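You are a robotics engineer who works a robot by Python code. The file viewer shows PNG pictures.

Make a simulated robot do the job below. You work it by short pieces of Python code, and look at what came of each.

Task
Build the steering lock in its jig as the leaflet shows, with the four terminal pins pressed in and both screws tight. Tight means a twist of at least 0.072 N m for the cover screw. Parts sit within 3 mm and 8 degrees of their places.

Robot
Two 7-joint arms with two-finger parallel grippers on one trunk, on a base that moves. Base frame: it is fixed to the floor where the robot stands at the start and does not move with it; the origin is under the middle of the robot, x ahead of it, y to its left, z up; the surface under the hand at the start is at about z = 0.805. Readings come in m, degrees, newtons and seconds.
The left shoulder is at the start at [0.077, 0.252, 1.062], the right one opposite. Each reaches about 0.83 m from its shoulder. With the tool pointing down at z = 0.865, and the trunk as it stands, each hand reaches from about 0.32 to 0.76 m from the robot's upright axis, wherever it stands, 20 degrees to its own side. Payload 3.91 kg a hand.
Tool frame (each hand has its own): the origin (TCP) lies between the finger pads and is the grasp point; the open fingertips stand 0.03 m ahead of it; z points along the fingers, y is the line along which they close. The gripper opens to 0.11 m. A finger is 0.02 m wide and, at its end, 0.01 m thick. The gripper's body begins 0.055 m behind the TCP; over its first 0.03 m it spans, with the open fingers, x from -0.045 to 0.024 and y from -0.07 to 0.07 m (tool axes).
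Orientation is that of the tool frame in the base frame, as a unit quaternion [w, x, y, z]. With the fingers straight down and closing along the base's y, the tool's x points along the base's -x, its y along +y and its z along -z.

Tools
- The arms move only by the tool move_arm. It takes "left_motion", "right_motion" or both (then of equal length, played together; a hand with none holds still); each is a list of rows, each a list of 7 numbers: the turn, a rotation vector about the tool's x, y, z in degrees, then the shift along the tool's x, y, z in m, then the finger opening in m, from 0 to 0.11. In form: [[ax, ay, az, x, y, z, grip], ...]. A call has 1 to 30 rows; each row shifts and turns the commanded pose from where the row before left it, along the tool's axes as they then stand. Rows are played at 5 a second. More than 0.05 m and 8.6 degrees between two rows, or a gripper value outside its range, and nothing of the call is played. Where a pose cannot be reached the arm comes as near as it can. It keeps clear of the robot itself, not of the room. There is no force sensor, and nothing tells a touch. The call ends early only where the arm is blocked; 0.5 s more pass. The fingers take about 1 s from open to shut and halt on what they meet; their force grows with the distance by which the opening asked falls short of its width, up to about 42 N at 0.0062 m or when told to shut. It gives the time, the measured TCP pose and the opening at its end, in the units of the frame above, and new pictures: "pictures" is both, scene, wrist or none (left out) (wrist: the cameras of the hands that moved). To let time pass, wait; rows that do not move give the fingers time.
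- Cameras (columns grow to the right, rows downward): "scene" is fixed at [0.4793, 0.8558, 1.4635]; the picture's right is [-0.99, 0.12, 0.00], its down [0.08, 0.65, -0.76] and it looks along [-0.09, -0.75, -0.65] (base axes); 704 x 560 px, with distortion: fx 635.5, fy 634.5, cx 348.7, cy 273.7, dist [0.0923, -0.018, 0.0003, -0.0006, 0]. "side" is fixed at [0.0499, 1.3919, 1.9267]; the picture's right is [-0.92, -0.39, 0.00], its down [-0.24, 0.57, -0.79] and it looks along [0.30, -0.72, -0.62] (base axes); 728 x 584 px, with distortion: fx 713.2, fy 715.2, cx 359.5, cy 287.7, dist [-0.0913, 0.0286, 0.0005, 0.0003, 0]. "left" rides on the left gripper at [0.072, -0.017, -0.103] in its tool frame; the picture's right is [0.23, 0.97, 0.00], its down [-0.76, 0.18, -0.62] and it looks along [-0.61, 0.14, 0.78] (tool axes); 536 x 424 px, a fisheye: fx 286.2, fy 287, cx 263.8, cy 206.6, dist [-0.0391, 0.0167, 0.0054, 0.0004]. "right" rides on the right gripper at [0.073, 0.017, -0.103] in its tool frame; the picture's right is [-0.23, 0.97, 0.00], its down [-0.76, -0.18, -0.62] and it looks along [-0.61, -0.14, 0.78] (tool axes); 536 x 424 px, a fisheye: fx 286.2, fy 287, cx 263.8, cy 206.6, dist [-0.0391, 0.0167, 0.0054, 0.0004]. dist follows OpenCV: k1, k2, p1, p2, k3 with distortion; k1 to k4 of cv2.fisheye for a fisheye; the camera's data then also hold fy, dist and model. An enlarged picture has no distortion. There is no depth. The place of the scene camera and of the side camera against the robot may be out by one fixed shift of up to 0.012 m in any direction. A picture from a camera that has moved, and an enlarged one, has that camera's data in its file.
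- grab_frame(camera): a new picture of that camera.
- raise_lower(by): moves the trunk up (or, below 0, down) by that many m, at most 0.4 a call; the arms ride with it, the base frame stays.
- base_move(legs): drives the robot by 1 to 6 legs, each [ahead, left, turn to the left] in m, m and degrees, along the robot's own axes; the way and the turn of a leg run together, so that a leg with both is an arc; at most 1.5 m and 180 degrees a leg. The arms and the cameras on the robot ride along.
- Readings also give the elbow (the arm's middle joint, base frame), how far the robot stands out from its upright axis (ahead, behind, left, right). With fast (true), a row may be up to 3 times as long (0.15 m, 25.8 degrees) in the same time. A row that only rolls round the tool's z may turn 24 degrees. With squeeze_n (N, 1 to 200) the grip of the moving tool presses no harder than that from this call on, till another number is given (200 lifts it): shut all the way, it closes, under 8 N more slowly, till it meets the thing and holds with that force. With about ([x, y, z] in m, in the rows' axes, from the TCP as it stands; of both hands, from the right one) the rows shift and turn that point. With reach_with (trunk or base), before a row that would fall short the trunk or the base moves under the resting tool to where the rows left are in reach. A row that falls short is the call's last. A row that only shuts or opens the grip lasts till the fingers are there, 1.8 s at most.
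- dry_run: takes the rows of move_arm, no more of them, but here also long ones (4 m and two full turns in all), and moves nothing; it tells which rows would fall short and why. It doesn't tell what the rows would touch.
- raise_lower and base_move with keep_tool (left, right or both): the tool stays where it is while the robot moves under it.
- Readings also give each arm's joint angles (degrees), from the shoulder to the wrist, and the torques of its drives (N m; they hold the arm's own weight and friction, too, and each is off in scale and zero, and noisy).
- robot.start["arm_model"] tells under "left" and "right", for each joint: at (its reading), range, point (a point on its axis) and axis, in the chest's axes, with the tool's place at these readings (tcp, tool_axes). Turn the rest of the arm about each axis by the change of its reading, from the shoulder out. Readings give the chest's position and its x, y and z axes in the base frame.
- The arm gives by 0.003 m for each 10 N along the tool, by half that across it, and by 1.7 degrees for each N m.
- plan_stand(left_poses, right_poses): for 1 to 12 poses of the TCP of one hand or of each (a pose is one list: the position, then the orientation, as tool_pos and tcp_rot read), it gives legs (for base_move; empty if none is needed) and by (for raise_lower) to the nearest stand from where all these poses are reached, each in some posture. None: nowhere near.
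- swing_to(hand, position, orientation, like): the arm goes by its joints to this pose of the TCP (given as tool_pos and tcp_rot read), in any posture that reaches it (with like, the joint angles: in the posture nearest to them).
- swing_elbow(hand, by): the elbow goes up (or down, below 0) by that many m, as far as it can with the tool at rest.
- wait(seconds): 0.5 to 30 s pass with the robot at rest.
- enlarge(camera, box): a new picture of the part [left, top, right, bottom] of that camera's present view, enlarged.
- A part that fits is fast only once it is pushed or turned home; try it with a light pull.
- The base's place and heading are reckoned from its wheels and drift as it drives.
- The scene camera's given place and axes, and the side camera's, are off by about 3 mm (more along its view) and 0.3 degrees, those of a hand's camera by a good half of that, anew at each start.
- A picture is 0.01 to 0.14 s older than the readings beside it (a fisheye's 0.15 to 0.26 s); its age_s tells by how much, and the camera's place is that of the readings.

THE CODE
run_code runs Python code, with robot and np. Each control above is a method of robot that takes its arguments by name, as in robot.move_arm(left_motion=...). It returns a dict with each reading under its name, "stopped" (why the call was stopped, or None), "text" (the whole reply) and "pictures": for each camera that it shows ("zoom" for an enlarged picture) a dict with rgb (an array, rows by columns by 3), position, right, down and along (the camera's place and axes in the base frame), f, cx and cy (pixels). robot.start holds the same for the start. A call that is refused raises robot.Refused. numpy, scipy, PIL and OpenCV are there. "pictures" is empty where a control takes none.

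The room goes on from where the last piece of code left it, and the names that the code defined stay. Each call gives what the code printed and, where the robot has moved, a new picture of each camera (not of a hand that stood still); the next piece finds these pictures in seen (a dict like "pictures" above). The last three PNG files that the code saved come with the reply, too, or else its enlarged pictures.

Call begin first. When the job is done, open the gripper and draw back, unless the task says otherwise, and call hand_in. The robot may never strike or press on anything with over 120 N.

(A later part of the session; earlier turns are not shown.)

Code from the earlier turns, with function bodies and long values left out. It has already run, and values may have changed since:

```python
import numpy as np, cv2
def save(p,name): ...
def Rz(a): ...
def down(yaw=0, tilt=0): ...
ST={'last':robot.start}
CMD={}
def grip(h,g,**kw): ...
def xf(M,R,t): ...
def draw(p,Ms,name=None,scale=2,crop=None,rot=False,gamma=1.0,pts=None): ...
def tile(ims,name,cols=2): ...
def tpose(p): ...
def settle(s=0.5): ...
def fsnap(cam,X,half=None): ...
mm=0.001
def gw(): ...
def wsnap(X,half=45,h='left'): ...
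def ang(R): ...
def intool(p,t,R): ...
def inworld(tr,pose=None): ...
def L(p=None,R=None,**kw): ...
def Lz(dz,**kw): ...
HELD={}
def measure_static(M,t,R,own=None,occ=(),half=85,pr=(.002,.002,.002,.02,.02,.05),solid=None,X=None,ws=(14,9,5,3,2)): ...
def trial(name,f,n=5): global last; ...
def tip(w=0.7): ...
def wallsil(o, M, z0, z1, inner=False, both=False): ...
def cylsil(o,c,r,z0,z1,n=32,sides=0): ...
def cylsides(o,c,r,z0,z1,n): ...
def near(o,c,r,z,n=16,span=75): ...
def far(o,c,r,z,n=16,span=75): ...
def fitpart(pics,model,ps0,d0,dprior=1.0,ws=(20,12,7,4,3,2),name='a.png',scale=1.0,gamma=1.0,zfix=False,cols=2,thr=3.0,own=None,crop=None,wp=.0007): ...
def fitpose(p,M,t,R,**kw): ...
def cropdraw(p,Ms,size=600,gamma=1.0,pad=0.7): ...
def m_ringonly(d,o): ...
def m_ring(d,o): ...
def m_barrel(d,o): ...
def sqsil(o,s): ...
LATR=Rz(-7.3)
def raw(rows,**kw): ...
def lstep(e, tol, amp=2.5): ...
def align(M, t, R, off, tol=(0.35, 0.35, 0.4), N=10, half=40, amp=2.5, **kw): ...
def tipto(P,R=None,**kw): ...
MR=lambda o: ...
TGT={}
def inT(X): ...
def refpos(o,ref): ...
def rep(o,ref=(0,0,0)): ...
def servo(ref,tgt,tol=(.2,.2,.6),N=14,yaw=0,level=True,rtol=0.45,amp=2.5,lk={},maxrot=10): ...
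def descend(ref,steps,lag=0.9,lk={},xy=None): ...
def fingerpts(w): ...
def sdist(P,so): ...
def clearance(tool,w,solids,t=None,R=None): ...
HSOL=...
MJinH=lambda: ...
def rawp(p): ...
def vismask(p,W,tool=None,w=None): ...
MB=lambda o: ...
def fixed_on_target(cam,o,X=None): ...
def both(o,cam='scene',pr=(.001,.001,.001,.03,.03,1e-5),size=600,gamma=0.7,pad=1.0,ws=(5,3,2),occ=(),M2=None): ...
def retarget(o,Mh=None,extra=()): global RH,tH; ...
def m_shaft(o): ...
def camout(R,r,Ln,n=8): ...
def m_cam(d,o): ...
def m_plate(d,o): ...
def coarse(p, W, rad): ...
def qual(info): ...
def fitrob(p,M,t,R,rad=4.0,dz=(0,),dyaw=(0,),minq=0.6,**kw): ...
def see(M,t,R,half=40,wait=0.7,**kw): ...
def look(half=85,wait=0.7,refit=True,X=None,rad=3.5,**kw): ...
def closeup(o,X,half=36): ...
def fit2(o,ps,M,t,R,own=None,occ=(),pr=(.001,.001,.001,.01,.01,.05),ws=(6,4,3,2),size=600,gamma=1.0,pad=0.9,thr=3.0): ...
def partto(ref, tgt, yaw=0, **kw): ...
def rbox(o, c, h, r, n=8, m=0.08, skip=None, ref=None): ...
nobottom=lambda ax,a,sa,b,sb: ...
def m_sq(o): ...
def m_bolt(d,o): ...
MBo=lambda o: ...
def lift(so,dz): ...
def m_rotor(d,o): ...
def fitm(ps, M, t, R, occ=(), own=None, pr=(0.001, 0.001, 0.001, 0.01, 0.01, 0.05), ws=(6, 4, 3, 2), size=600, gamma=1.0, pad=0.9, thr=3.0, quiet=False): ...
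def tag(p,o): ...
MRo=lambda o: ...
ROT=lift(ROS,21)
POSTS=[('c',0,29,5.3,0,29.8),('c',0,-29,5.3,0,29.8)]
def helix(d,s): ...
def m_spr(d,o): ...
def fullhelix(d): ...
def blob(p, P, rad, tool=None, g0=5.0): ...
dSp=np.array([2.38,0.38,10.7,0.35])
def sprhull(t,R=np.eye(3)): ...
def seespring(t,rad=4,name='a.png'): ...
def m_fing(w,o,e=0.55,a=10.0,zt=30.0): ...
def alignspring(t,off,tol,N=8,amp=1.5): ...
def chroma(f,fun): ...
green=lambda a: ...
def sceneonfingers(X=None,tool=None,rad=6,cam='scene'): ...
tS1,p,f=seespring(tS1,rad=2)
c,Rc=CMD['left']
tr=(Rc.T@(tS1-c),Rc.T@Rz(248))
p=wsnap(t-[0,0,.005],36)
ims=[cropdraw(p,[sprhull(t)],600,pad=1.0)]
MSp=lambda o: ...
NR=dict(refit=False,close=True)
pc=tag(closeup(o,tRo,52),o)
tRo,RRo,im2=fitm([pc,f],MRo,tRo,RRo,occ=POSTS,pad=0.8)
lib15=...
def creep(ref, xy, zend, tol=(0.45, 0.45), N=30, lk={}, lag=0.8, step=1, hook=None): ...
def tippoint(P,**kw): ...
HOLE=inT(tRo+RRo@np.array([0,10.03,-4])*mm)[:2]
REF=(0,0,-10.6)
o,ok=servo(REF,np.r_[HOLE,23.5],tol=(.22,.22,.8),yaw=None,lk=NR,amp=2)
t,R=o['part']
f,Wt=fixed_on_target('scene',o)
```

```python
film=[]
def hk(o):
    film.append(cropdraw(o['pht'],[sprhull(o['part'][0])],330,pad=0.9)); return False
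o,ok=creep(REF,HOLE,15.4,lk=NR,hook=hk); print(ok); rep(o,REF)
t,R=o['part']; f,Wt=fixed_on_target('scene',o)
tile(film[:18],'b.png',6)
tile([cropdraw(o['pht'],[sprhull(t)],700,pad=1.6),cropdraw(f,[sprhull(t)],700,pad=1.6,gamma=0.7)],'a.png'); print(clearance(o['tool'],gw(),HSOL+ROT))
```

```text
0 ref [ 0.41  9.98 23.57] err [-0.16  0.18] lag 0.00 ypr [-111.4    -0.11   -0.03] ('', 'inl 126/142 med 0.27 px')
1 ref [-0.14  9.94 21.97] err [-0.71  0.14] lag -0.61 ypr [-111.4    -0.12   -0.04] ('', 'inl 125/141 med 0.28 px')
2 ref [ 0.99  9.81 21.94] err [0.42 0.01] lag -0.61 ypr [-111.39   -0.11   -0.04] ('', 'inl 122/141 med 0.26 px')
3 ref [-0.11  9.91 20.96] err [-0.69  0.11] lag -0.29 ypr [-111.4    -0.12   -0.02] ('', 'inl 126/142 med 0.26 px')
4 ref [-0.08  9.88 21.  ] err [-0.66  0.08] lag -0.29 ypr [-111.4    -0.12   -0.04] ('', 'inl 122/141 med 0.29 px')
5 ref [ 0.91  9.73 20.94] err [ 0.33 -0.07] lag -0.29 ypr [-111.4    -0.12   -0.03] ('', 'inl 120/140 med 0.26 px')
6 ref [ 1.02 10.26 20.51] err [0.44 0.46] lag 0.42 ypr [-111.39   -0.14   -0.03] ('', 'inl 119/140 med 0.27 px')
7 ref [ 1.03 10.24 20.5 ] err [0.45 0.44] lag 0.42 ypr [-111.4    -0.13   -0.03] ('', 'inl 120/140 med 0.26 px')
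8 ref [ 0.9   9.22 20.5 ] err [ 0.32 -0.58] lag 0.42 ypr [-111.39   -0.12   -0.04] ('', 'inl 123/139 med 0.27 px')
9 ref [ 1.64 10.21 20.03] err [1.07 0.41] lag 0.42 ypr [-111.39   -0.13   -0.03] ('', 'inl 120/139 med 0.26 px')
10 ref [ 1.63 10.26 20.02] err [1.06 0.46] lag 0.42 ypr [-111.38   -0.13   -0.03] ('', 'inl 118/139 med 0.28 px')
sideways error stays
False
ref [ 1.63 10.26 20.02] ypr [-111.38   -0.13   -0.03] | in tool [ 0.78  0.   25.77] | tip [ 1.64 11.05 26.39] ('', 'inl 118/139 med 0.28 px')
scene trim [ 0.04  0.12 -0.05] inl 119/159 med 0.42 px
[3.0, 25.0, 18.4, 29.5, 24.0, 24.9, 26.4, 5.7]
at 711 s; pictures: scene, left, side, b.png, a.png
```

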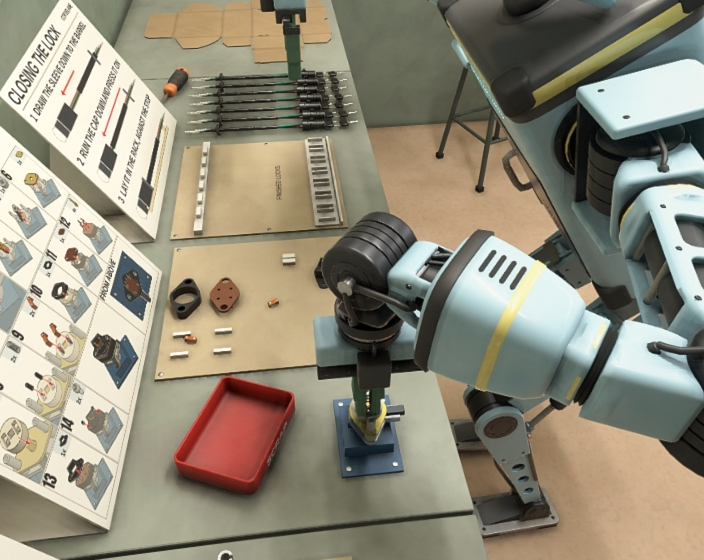

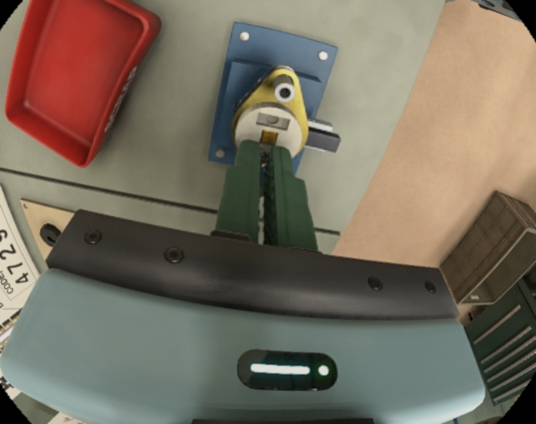

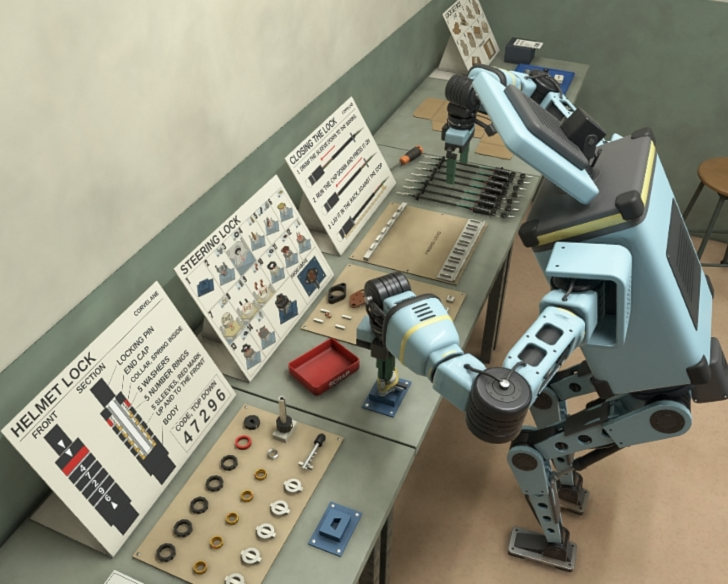

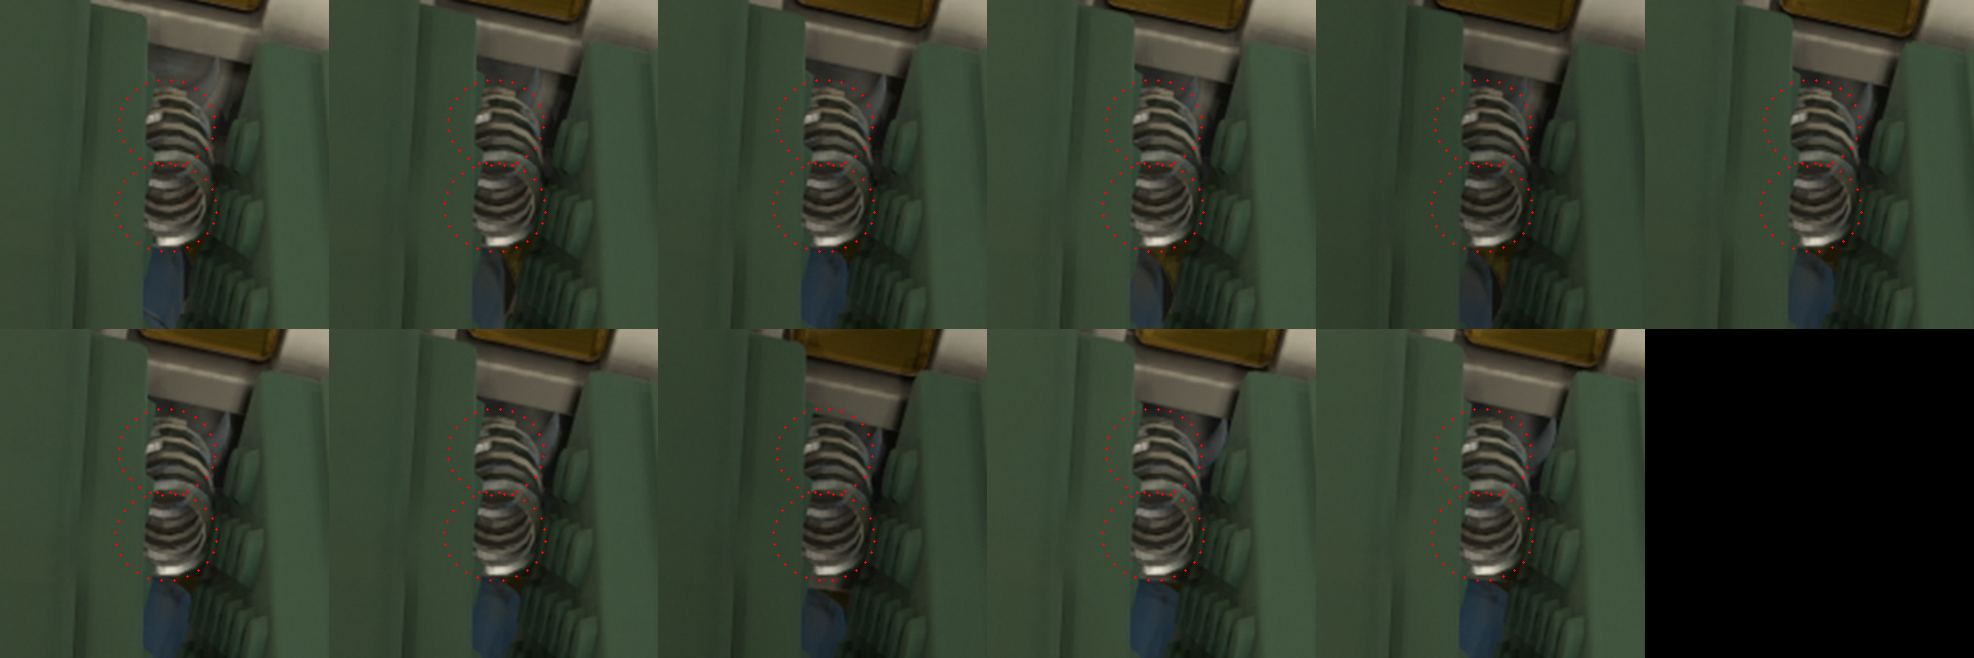

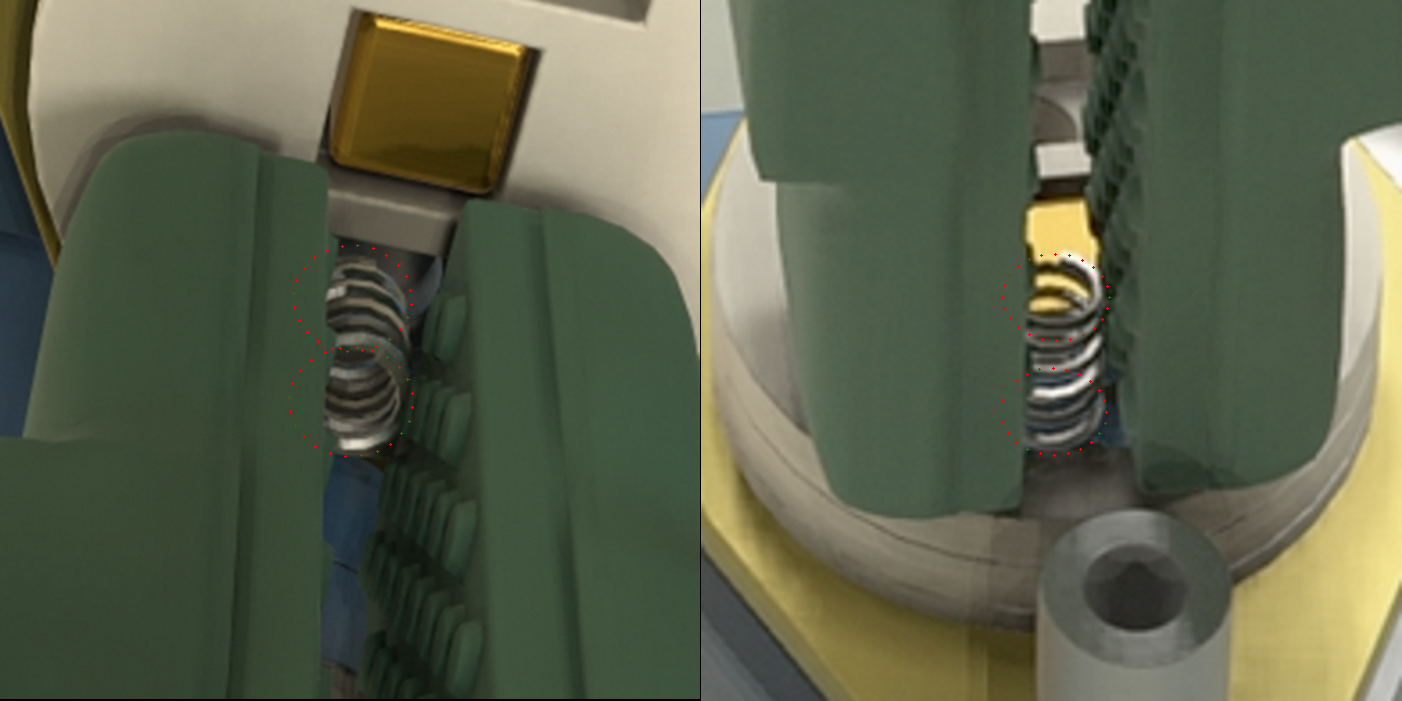

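```python
raw([(0,0,3),(0,0,3),(0,0,3)])
def st():
    o=look(refit=False); r=ST['last']
    return refpos(o,REF), np.array(r['chest position']), np.array(r['chest axes']), np.array(r['left_joint angles']), np.array(r['left_tool_pos'])
s0=st(); print(s0[0],s0[1],s0[2].round(3).tolist(),s0[3])
LOG=[]
for cmd in [[(0,0,0)],[(0,0,0)],[(0,0,-1)],[(0,0,-1)],[(0,0,-1)],[(0,0,-1)],[(0,0,1)],[(0,0,1)],[(0,0,2)],[(0,0,-4)],[(0,0,4)],[(0,0,-1)]*4,[(0,0,1)]*4,[(0,0,0)]*3]:
    raw(cmd); s1=st(); d=LATR.T@TGT['R']@(s1[0]-s0[0]); LOG.append((cmd,s0,s1))
    print(np.sum(cmd,0),len(cmd),'true',d.round(2),'read',(LATR.T@(s1[4]-s0[4])*1000).round(1),'chest',((s1[1]-s0[1])*1000).round(1),np.abs(s1[2]-s0[2]).max().round(4),'dq',(s1[3]-s0[3]).round(1)); s0=s1
save(seen['left'],'a.png')
```

```text
[ 0.7141  9.5125 30.0797] [ 0.0599 -0.0006  1.072 ] [[0.845, 0.0, -0.534], [0.0, 1.0, 0.0], [0.534, 0.0, 0.845]] [111.3  82.  -71.9 121.1  92.3 -97.1 128.7]
[0 0 0] 1 true [-0.01 -0.02  0.  ] read [-0.   0.1  0. ] chest [0. 0. 0.] 0.0 dq [0. 0. 0. 0. 0. 0. 0.]
[0 0 0] 1 true [ 0.   -0.    0.01] read [0. 0. 0.] chest [0. 0. 0.] 0.0 dq [0. 0. 0. 0. 0. 0. 0.]
[ 0  0 -1] 1 true [-0.01  0.   -1.03] read [-1.5 -0.5 -3. ] chest [0. 0. 0.] 0.0 dq [-0.1  0.   0.   0.  -0.1  0.2  0. ]
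[ 0  0 -1] 1 true [-0.01  0.05 -1.03] read [0.6 1.2 0.1] chest [0. 0. 0.] 0.0 dq [-0.1  0.  -0.1  0.1 -0.1  0.1  0. ]
[ 0  0 -1] 1 true [-0.    0.03 -1.02] read [ 0.1 -2.  -1.8] chest [0. 0. 0.] 0.0 dq [-0.2  0.  -0.1  0.  -0.1  0.2  0. ]
[ 0  0 -1] 1 true [-0.04  0.02 -0.98] read [ 0.8  0.2 -0.4] chest [0. 0. 0.] 0.0 dq [-0.1  0.1  0.   0.  -0.1  0.1 -0.1]
[0 0 1] 1 true [0.05 0.02 0.99] read [-0.1 -1.2  1.6] chest [0. 0. 0.] 0.0 dq [ 0.1 -0.1  0.1  0.   0.1 -0.1  0. ]
[0 0 1] 1 true [ 0.03 -0.04  1.02] read [0.3 2.1 1.2] chest [0. 0. 0.] 0.0 dq [ 0.1  0.   0.1  0.   0.1 -0.2  0.1]
[0 0 2] 1 true [ 0.01 -0.02  1.03] read [-1.5 -0.6  1.5] chest [0. 0. 0.] 0.0 dq [ 0.1  0.   0.1 -0.1  0.1 -0.1  0. ]
[ 0  0 -4] 1 true [ 0.26 -0.09 -3.69] read [ 0.9  0.4 -4.8] chest [0. 0. 0.] 0.0 dq [-0.5  0.  -0.2  0.1 -0.4  0.5  0. ]
[0 0 4] 1 true [-0.11 -0.07  3.65] read [-0.3 -0.8  3.4] chest [-0.2  1.4  4.8] 0.0044 dq [-0.7 -0.1  0.3 -0.1 -0.2  0.1 -0.1]
[ 0  0 -4] 4 true [-0.05  0.03 -3.89] read [-0.1  0.1 -3.9] chest [0.1 0.  0. ] 0.0 dq [-0.5  0.1 -0.3  0.  -0.4  0.6  0. ]
[0 0 4] 4 true [-0.43  0.49  4.18] read [ 0.3 -0.4  5. ] chest [0. 0. 0.] 0.0 dq [ 0.3  0.   0.4  0.   0.4 -0.6 -0.1]
[0 0 0] 3 true [-0.04  0.01 -0.02] read [ 0.   0.  -0.1] chest [0. 0. 0.] 0.0 dq [0. 0. 0. 0. 0. 0. 0.]
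at 731 s; pictures: scene, left, side, a.png
```

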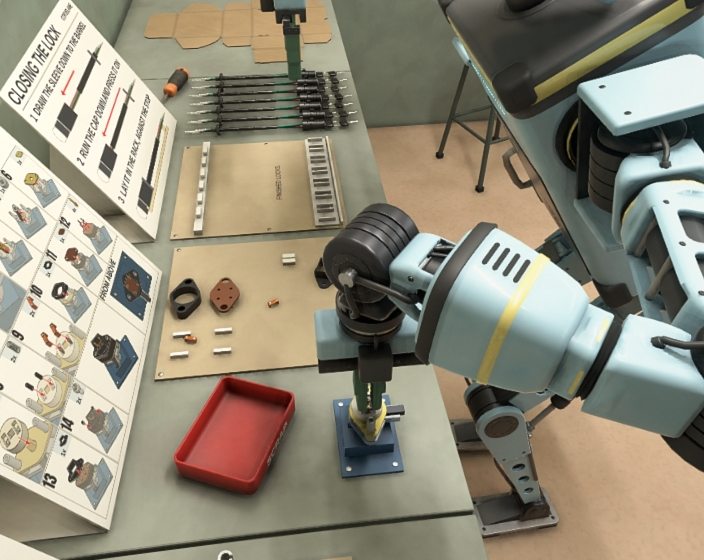

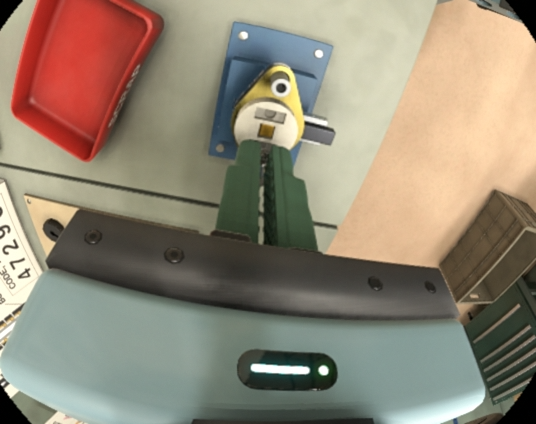

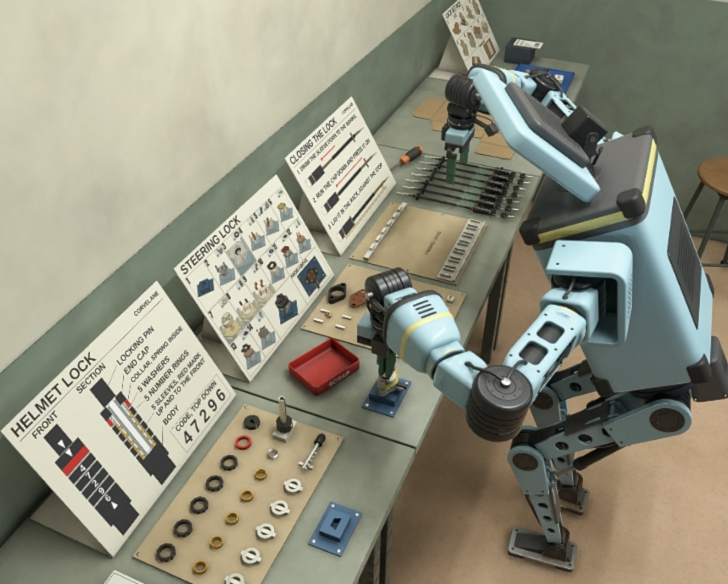

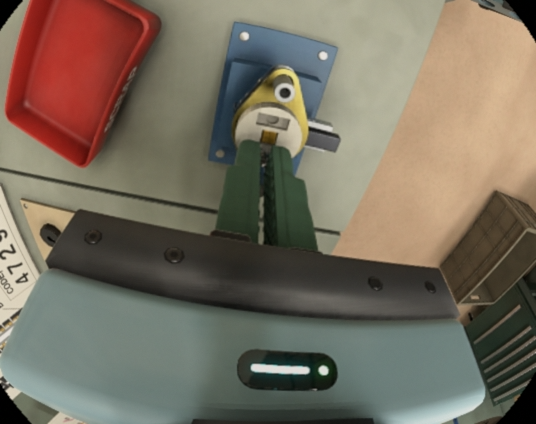

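```python
lib15+='''
def enter(ref,xy,ztop,zrim,tolr=0.4,tries=6,lk={},yaw=None,amp=2,tol=(.2,.2,.7),hook=None,rtol=0.45):
    # centre at ztop (free air), go down to just above zrim, and keep it only if still centred
    for k in range(tries):
        o,ok=servo(ref,np.r_[xy,ztop],tol=tol,yaw=yaw,lk=lk,amp=amp,rtol=rtol)
        z=refpos(o,ref)[2]; n=int(np.floor(z-zrim-0.3))
        if n>0: raw([(0,0,-1)]*n); o=look(**lk)
        r=refpos(o,ref); e=r[:2]-xy; print('at rim',r.round(2),'err',e.round(2))
        if hook: hook(o)
        if np.linalg.norm(e)<tolr: return o,True
        if n>0: raw([(0,0,1)]*n)
    return o,False
'''
exec(lib15); open('lib15.py','w').write(lib15)
film=[]
raw([(0,0,-3),(0,0,-3)])
o,ok=enter(REF,HOLE,23.0,17.3,lk=NR,hook=hk); print(ok)
if ok:
    z=refpos(o,REF)[2]; n=int(round(z-15.4)); raw([(0,0,-1)]*n); o=look(**NR); hk(o); rep(o,REF)
t,R=o['part']; f,Wt=fixed_on_target('scene',o)
tile(film[:18],'b.png',6)
tile([cropdraw(o['pht'],[sprhull(t)],700,pad=1.6),cropdraw(f,[sprhull(t)],700,pad=1.6,gamma=0.7)],'a.png'); print(clearance(o['tool'],gw(),HSOL+ROT))
```

```text
0 err [-0.29 -0.9   0.12] rot [-0.1   0.07  0.  ] ('', 'inl 126/141 med 0.23 px')
1 err [-0.05  0.59  0.18] rot [-0.1   0.08  0.  ] ('', 'inl 124/142 med 0.23 px')
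2 err [-0.08  0.96  0.17] rot [-0.1   0.07  0.  ] ('', 'inl 123/142 med 0.27 px')
3 err [-0.18 -0.04  1.18] rot [-0.1   0.08  0.  ] ('', 'inl 122/142 med 0.27 px')
4 err [-0.12 -0.09 -0.34] rot [-0.1   0.08  0.  ] ('', 'inl 121/142 med 0.26 px')
at rim [ 0.82  9.65 17.9 ] err [ 0.24 -0.15]
True
ref [ 0.8   8.74 15.49] ypr [-111.41   -0.14   -0.03] | in tool [ 0.78  0.   25.77] | tip [ 0.81  9.53 21.86] ('', 'inl 116/136 med 0.28 px')
scene trim [ 0.02 -0.02 -0.24] inl 115/160 med 0.42 px
[4.6, 23.6, 14.1, 25.7, 19.4, 20.1, 21.8, 1.1]
at 741 s; pictures: scene, left, side, b.png, a.png
```

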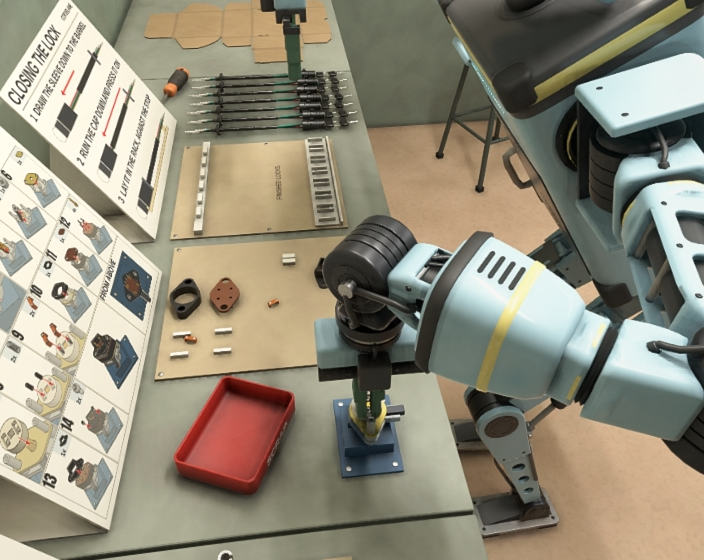

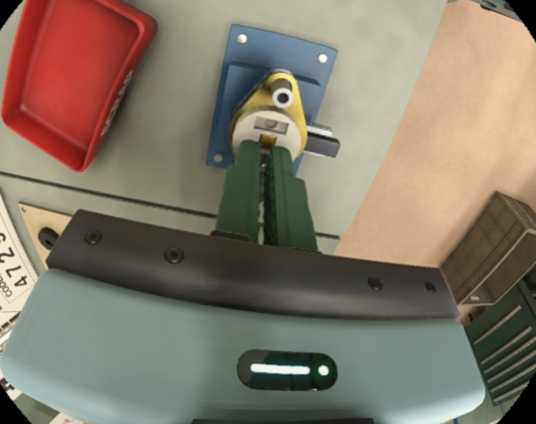

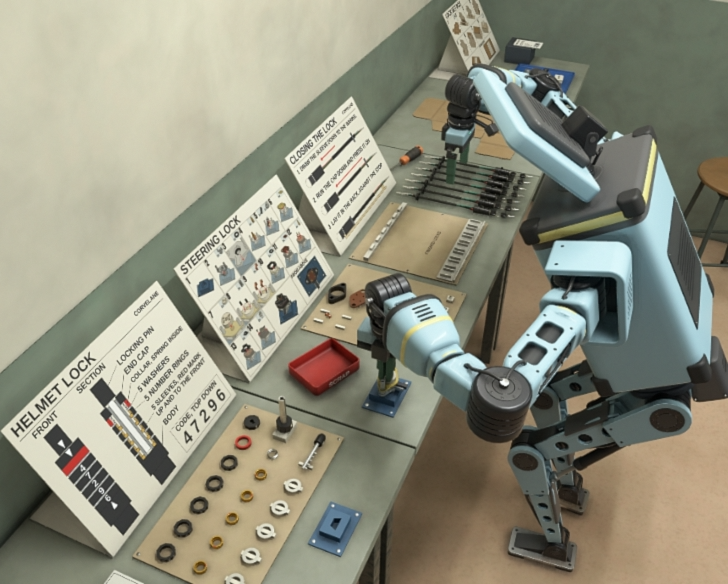

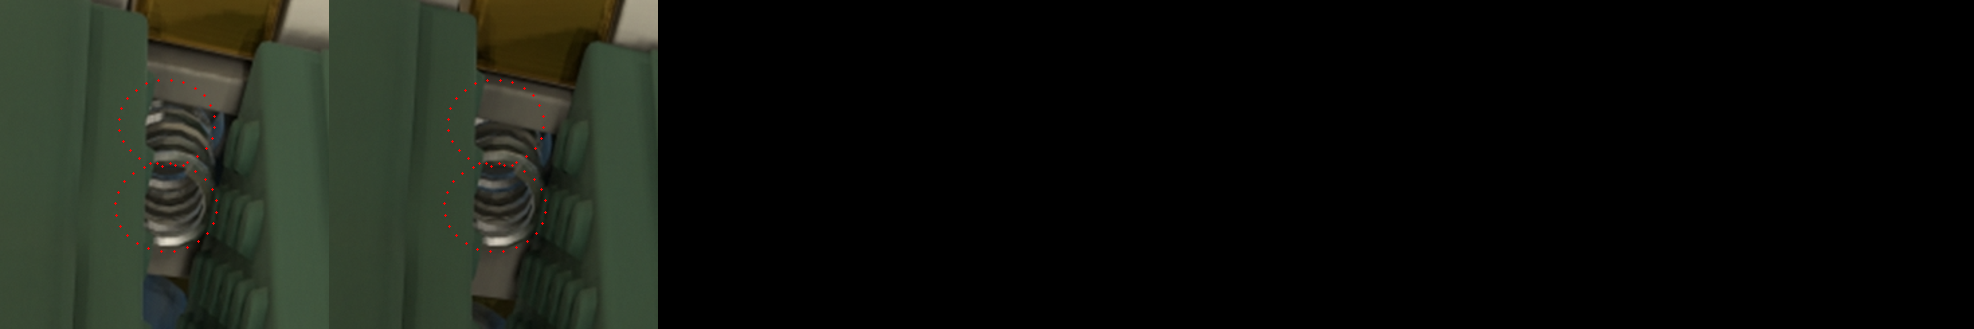

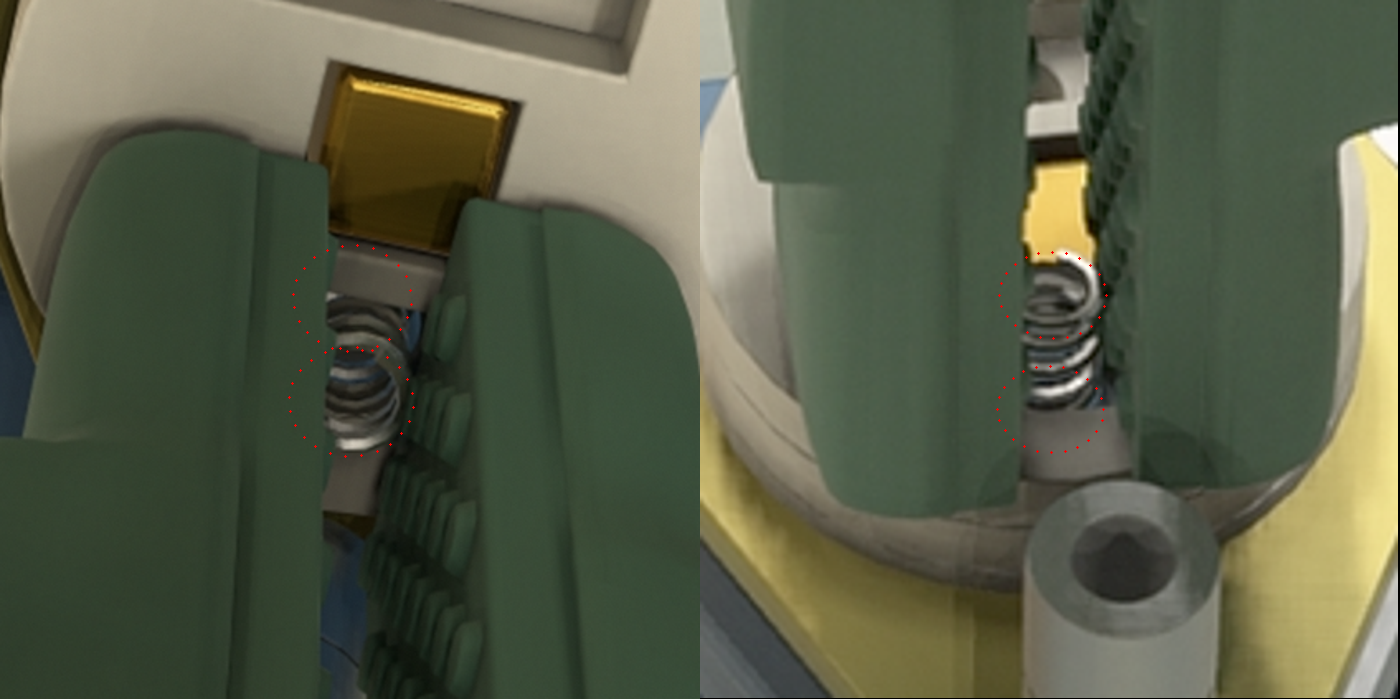

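```python
raw([(0,0.6,0)]); o=look(**NR); rep(o,REF)
grip('left',0.010); settle(0.7)
t,R=o['part']; HELD.clear()
o=look(wait=0); rep(o); pc=closeup(o,t,36); f,Wt=fixed_on_target('scene',o)
tE=tRo+RRo@np.array([0,10.03,-8+10.8])*mm
tile([cropdraw(pc,[sprhull(tE)],700,pad=1.6),cropdraw(f,[sprhull(tE)],700,pad=1.6,gamma=0.7)],'a.png')
```

```text
ref [ 0.21  9.47 15.47] ypr [-111.39   -0.14    0.  ] | in tool [ 0.78  0.   25.77] | tip [ 0.21 10.26 21.84] ('', 'inl 116/138 med 0.29 px')
left t 742.6 pos [0.4061 0.4106 0.89  ] yaw/tilt/roll [89.68  0.16 -0.16] grip 0.0097 meas-cmd mm [-0.9  0.6 -1.2] rot [ 0.16 -0.16  0.18]
tip [-0.03 10.2  21.73] ('', 'inl 121/142 med 0.30 px')
scene trim [ 0.06  0.13 -0.02] inl 114/158 med 0.50 px
at 743 s; pictures: scene, left, side, a.png
```

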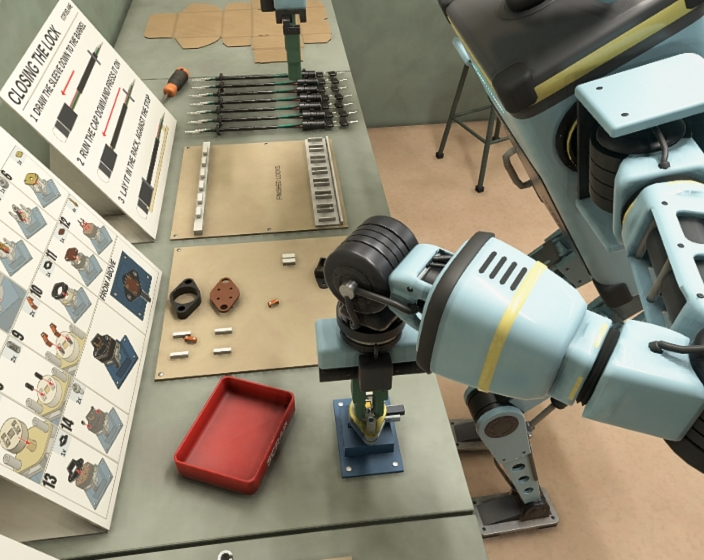

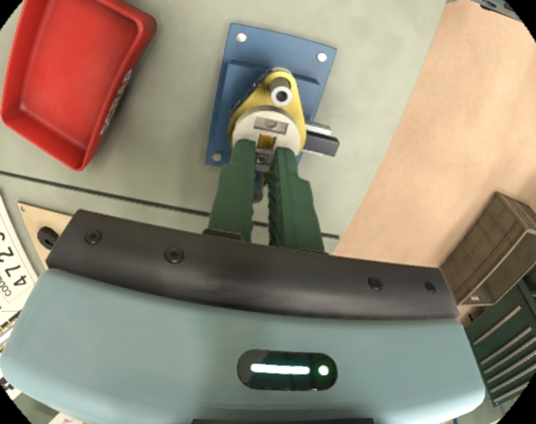

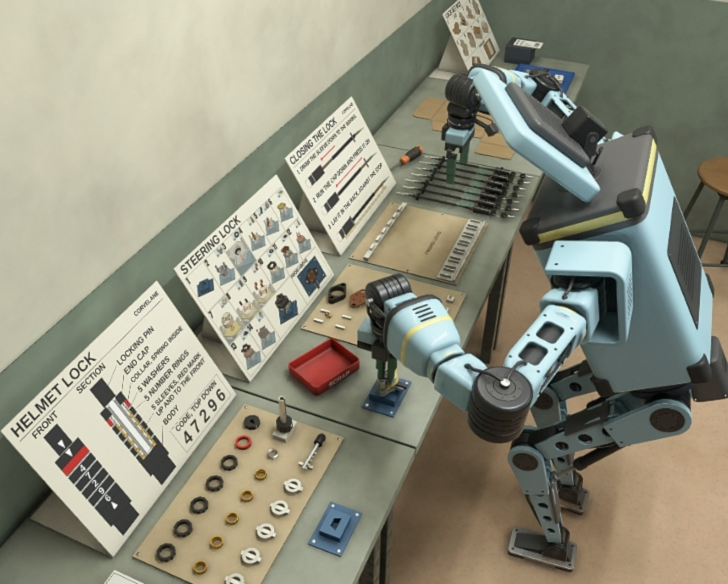

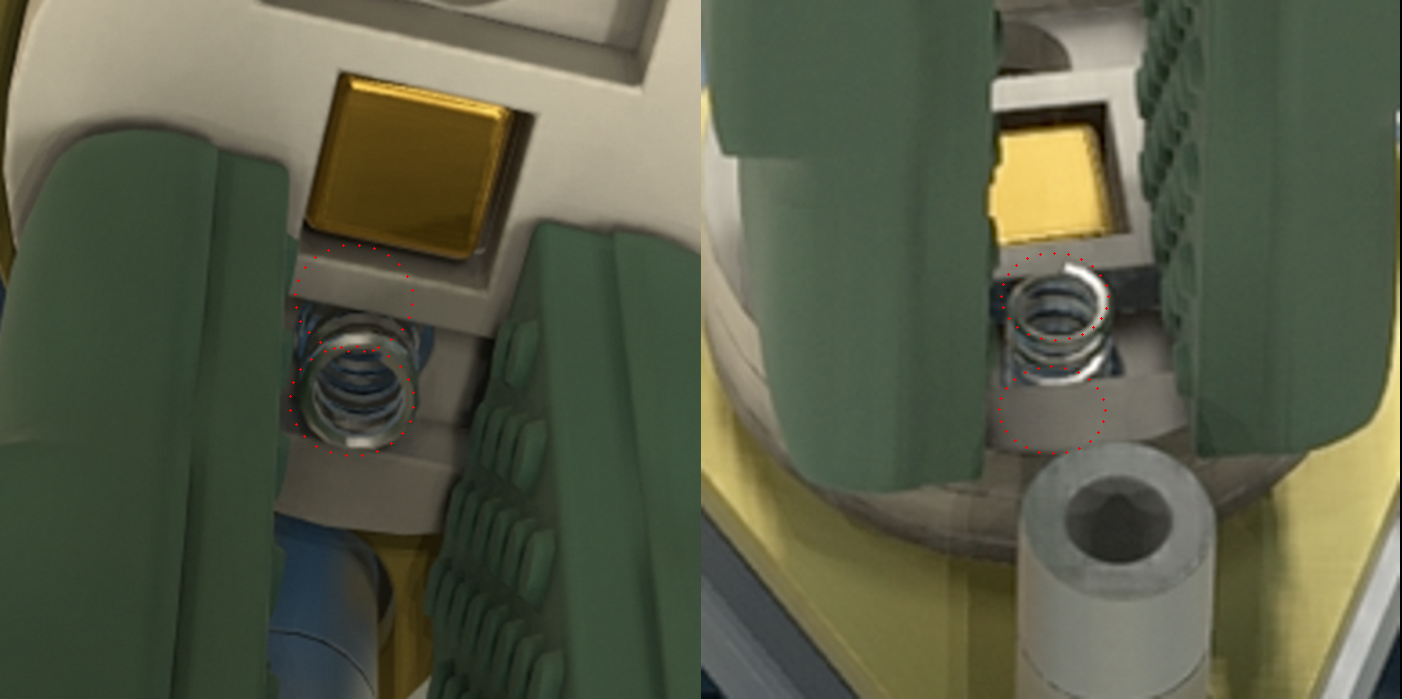

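```python
raw([(0,0,3)]*3); Lz(0.014,quiet=True); tippoint([0.5,0,46],quiet=True,g=0.04); grip('left',0.04)
o=look(); retarget(o); o=look(wait=0)
pc=tag(closeup(o,tRo,52),o); f,Wt=fixed_on_target('scene',o); tag(f,o)
SPR=[('c',0.5,10,3,13,24.2),('c',0.5,-10,3,13,24.2)]
tRo,RRo,ims=fitm([pc,f],MRo,tRo,RRo,occ=POSTS+SPR[:1],pad=0.7); tile(ims,'b.png')
L([0.407,0.400,0.935],down(89.5),quiet=True,g=0.011)
X2=np.array([0.4130,0.1880,0.815])+(tS1-np.array([0.4509,0.2059,0.815]))
L([X2[0],X2[1],0.935],quiet=True); tipto(X2+[0,0,0.02],step=0.02); grip('left',0.011)
p=wsnap(X2,36); f=fsnap('scene',X2+[0,0,.01])
tile([draw(p,[sprhull(X2)],scale=1.3),draw(f,[sprhull(X2)],scale=1.2)],'c.png')
```

```text
left t 746.0 pos [0.408  0.3988 0.9144] yaw/tilt/roll [89.6   0.16 -0.16] grip 0.0394 meas-cmd mm [ 0.8 -0.9 -0.9] rot [ 0.16 -0.16  0.1 ]
housing in jig [-0.41  0.14 17.01] [-0.08 -0.15  0.3 ] inl 102/106 med 0.24 px inl 63/72 med 0.20 px
scene trim [-0.16 -0.72 -1.2 ] inl 150/205 med 0.38 px
fitm at [-0.06  0.07 21.2 ] ypr [ 0.21 -0.35 -0.19] inl 237/247 med 0.17 px [126, 121]
left t 750.3 pos [0.4135 0.1899 0.8644] yaw/tilt/roll [89.76  0.16  0.  ] grip 0.0104 meas-cmd mm [-0.4 -0.4 -2. ] rot [ 0.16 -0.    0.26]
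left t 750.6 pos [0.4135 0.1898 0.8647] yaw/tilt/roll [89.76  0.08 -0.08] grip 0.0104 meas-cmd mm [-0.4 -0.5 -1.7] rot [ 0.08 -0.08  0.26]
at 751 s; pictures: scene, left, side, b.png, c.png
```

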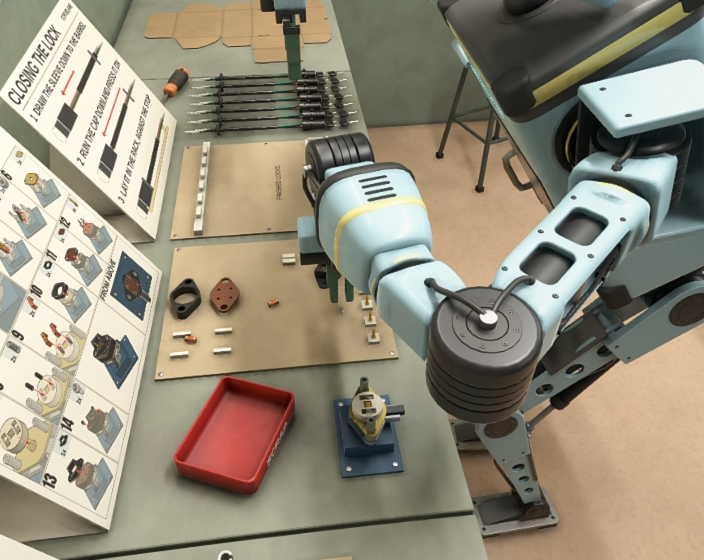

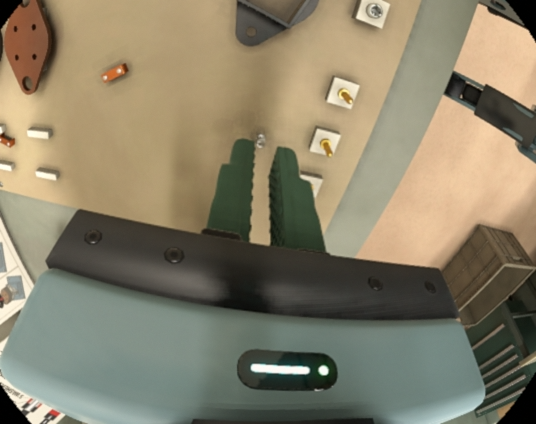

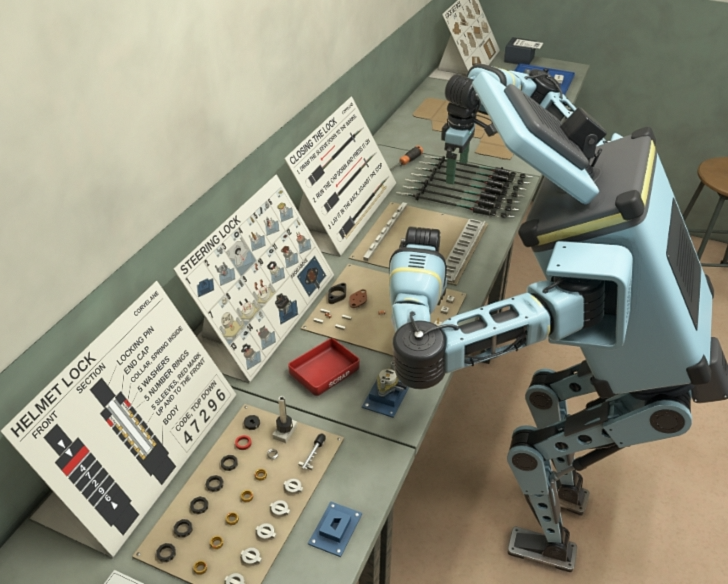

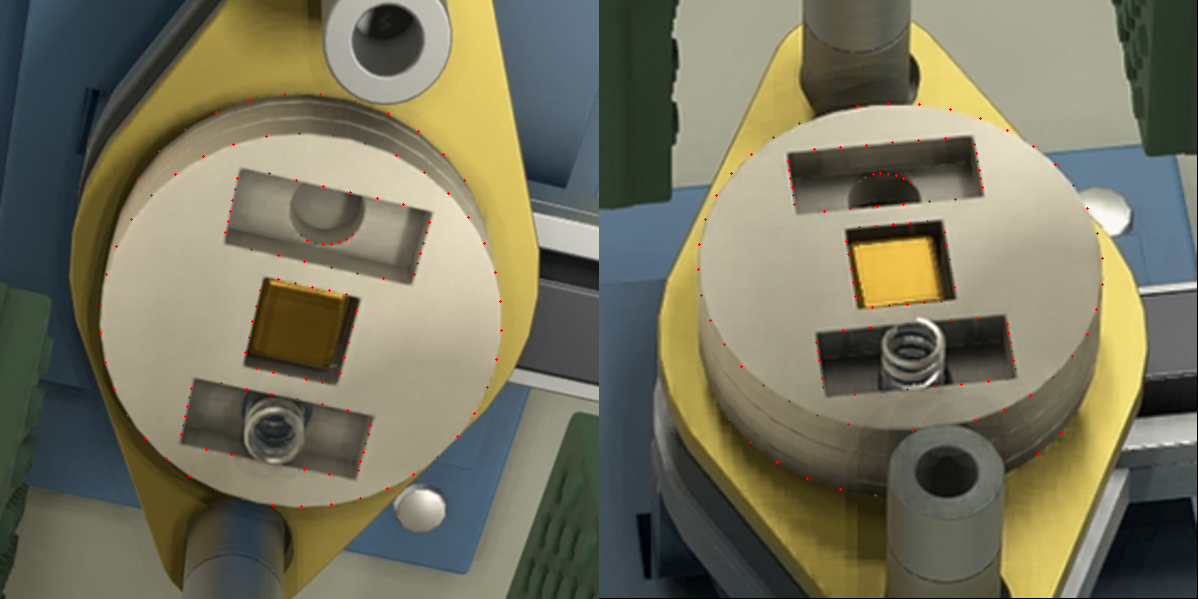

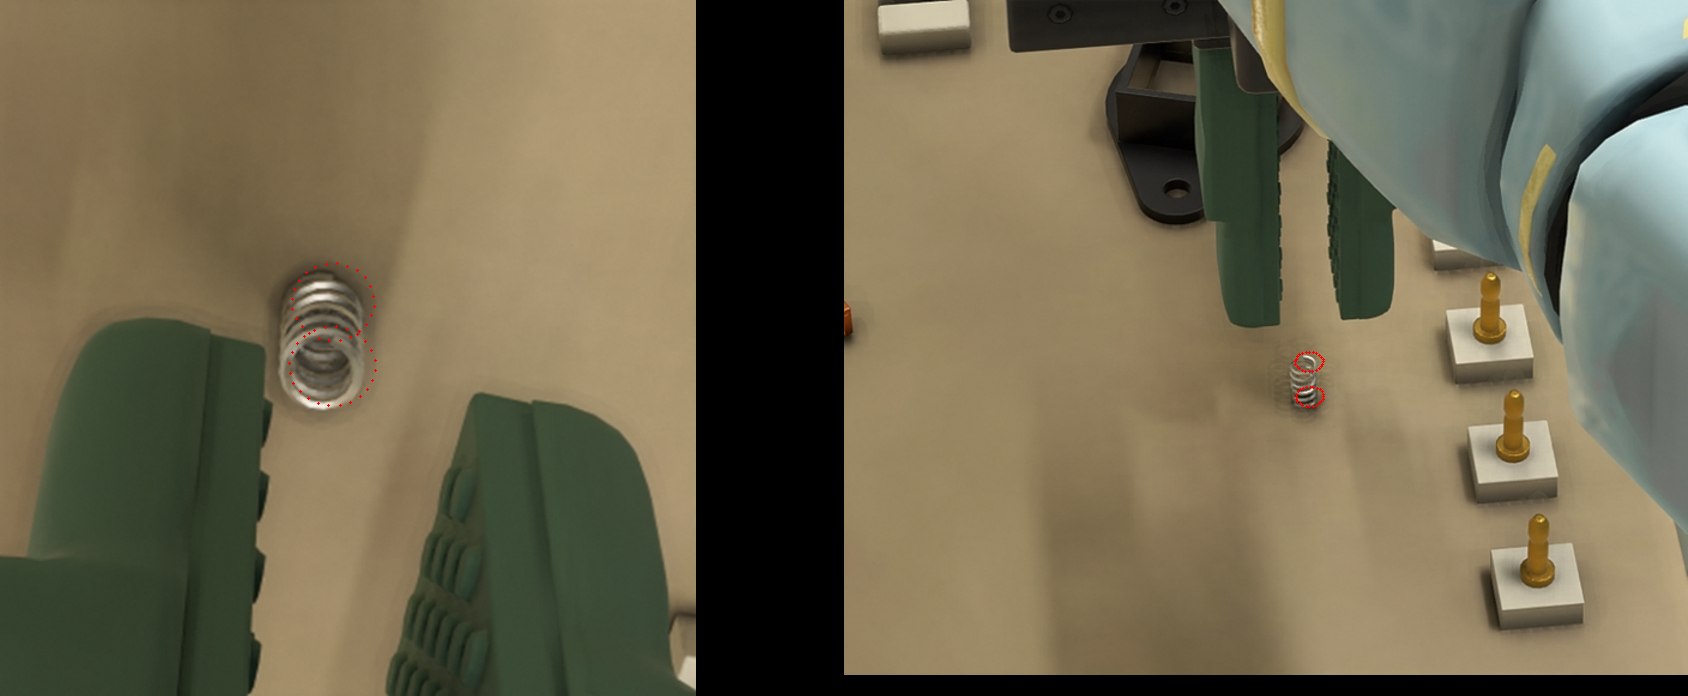

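```python
tS2,p,f=seespring(X2,rad=3)
tipto(tS2+[0,0.0005,0.004],step=0.006,quiet=True)
tS2,p,f=alignspring(tS2,[0,0.5,3.2],(.5,.8,.5))
raw([(0,0,-2)]*3+[(0,0,-1)])
tS2,p,f=alignspring(tS2,[0,0.5,-3.8],(.5,1.0,.55),amp=1.0,N=5)
```

```text
blob [-8  2] 0.42 blob [-2  1] 0.35 spring top [0.4144 0.1906 0.8164] res [0.05 0.05] tip-top [-0.57 -0.32 19.97] inl 15/16 med 0.22 px
 blob [ -2 -13] 0.41 blob [ 0 -3] 0.31 spring top [0.4146 0.1895 0.8164] res [0.25 0.25] tip-top [-0.14  1.54  4.03] inl 14/16 med 0.15 px
 blob [-5  9] 0.41 blob [2 1] 0.31 spring top [0.4145 0.1903 0.8166] res [0.32 0.32] tip-top [-0.18 -0.18  2.76] inl 16/16 med 0.37 px
 blob [-5 -1] 0.49 blob [0 0] 0.35 spring top [0.4147 0.1903 0.8166] res [0.19 0.19] tip-top [-0.37 -0.19 -4.23] inl 13/16 med 0.24 px
at 756 s; pictures: scene, left, side, a.png
```

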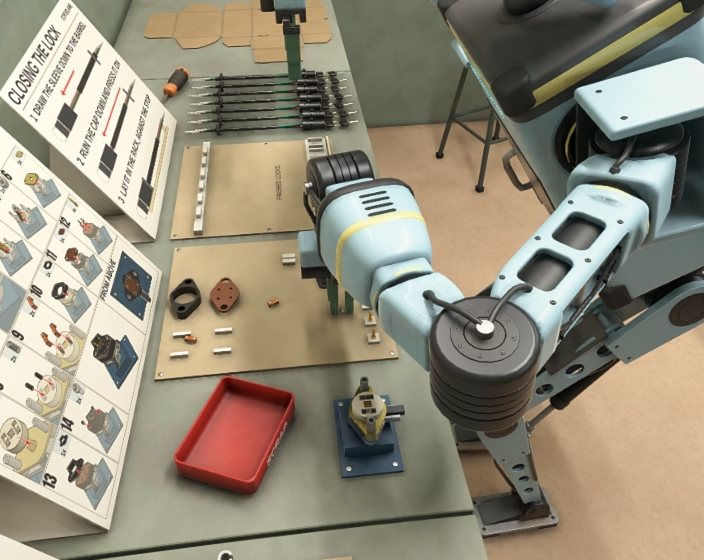

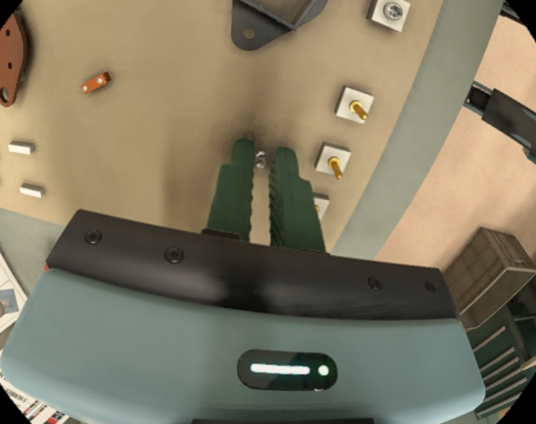

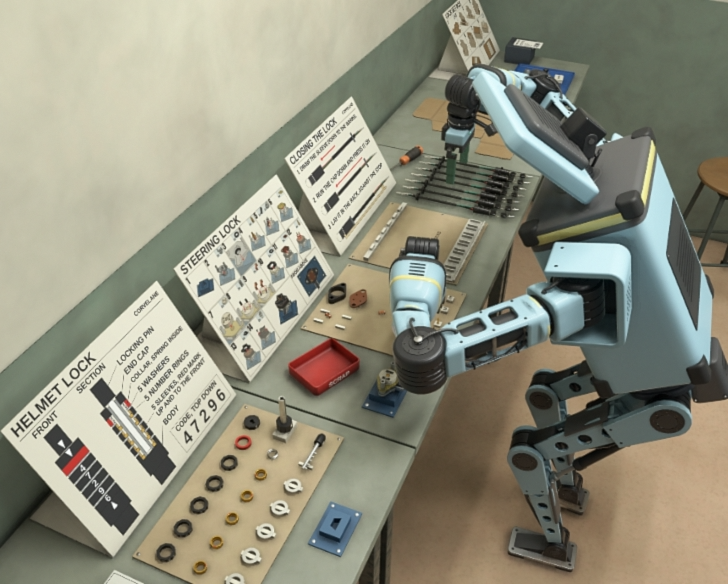

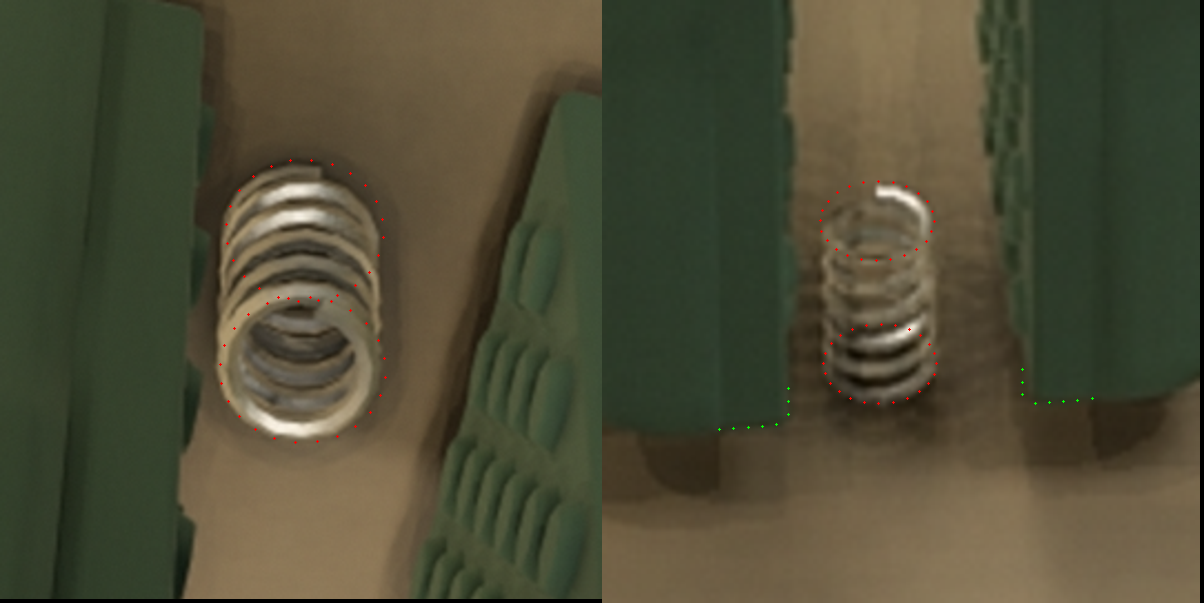

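```python
grip('left',0.003); settle(0.7); print(gw())
c,Rc=CMD['left']; tr=(Rc.T@(tS2-c),Rc.T@Rz(262)); tr[0][1]=0; print(tr[0]*1000)
t,R=inworld(tr); p=wsnap(t-[0,0,.005],36); ims=[cropdraw(p,[sprhull(t)],600,pad=1.0)]
raw([(0,0,3)]*3); Lz(0.02,quiet=True); settle(0.7)
t,R=inworld(tr); p=wsnap(t-[0,0,.005],36); ims.append(cropdraw(p,[sprhull(t)],600,pad=1.0)); print(gw())
f=sceneonfingers(); ims.append(cropdraw(f,[sprhull(t),f['Wf']],600,pad=0.9,gamma=0.7)); tile(ims,'a.png',3)
HELD.clear(); HELD.update(M=MSp,tr=tr,solid=[('c',0,0,3,-11,0)],own=None,half=36,c=(0,0,-5))
```

```text
left t 756.5 pos [0.4146 0.1893 0.8407] yaw/tilt/roll [89.68  0.   -0.16] grip 0.004 meas-cmd mm [ 0.3 -0.8 -1.7] rot [-0.   -0.16  0.18]
0.0048
[-0.1946  0.     25.7704]
0.0047
at 759 s; pictures: scene, left, side, a.png
```

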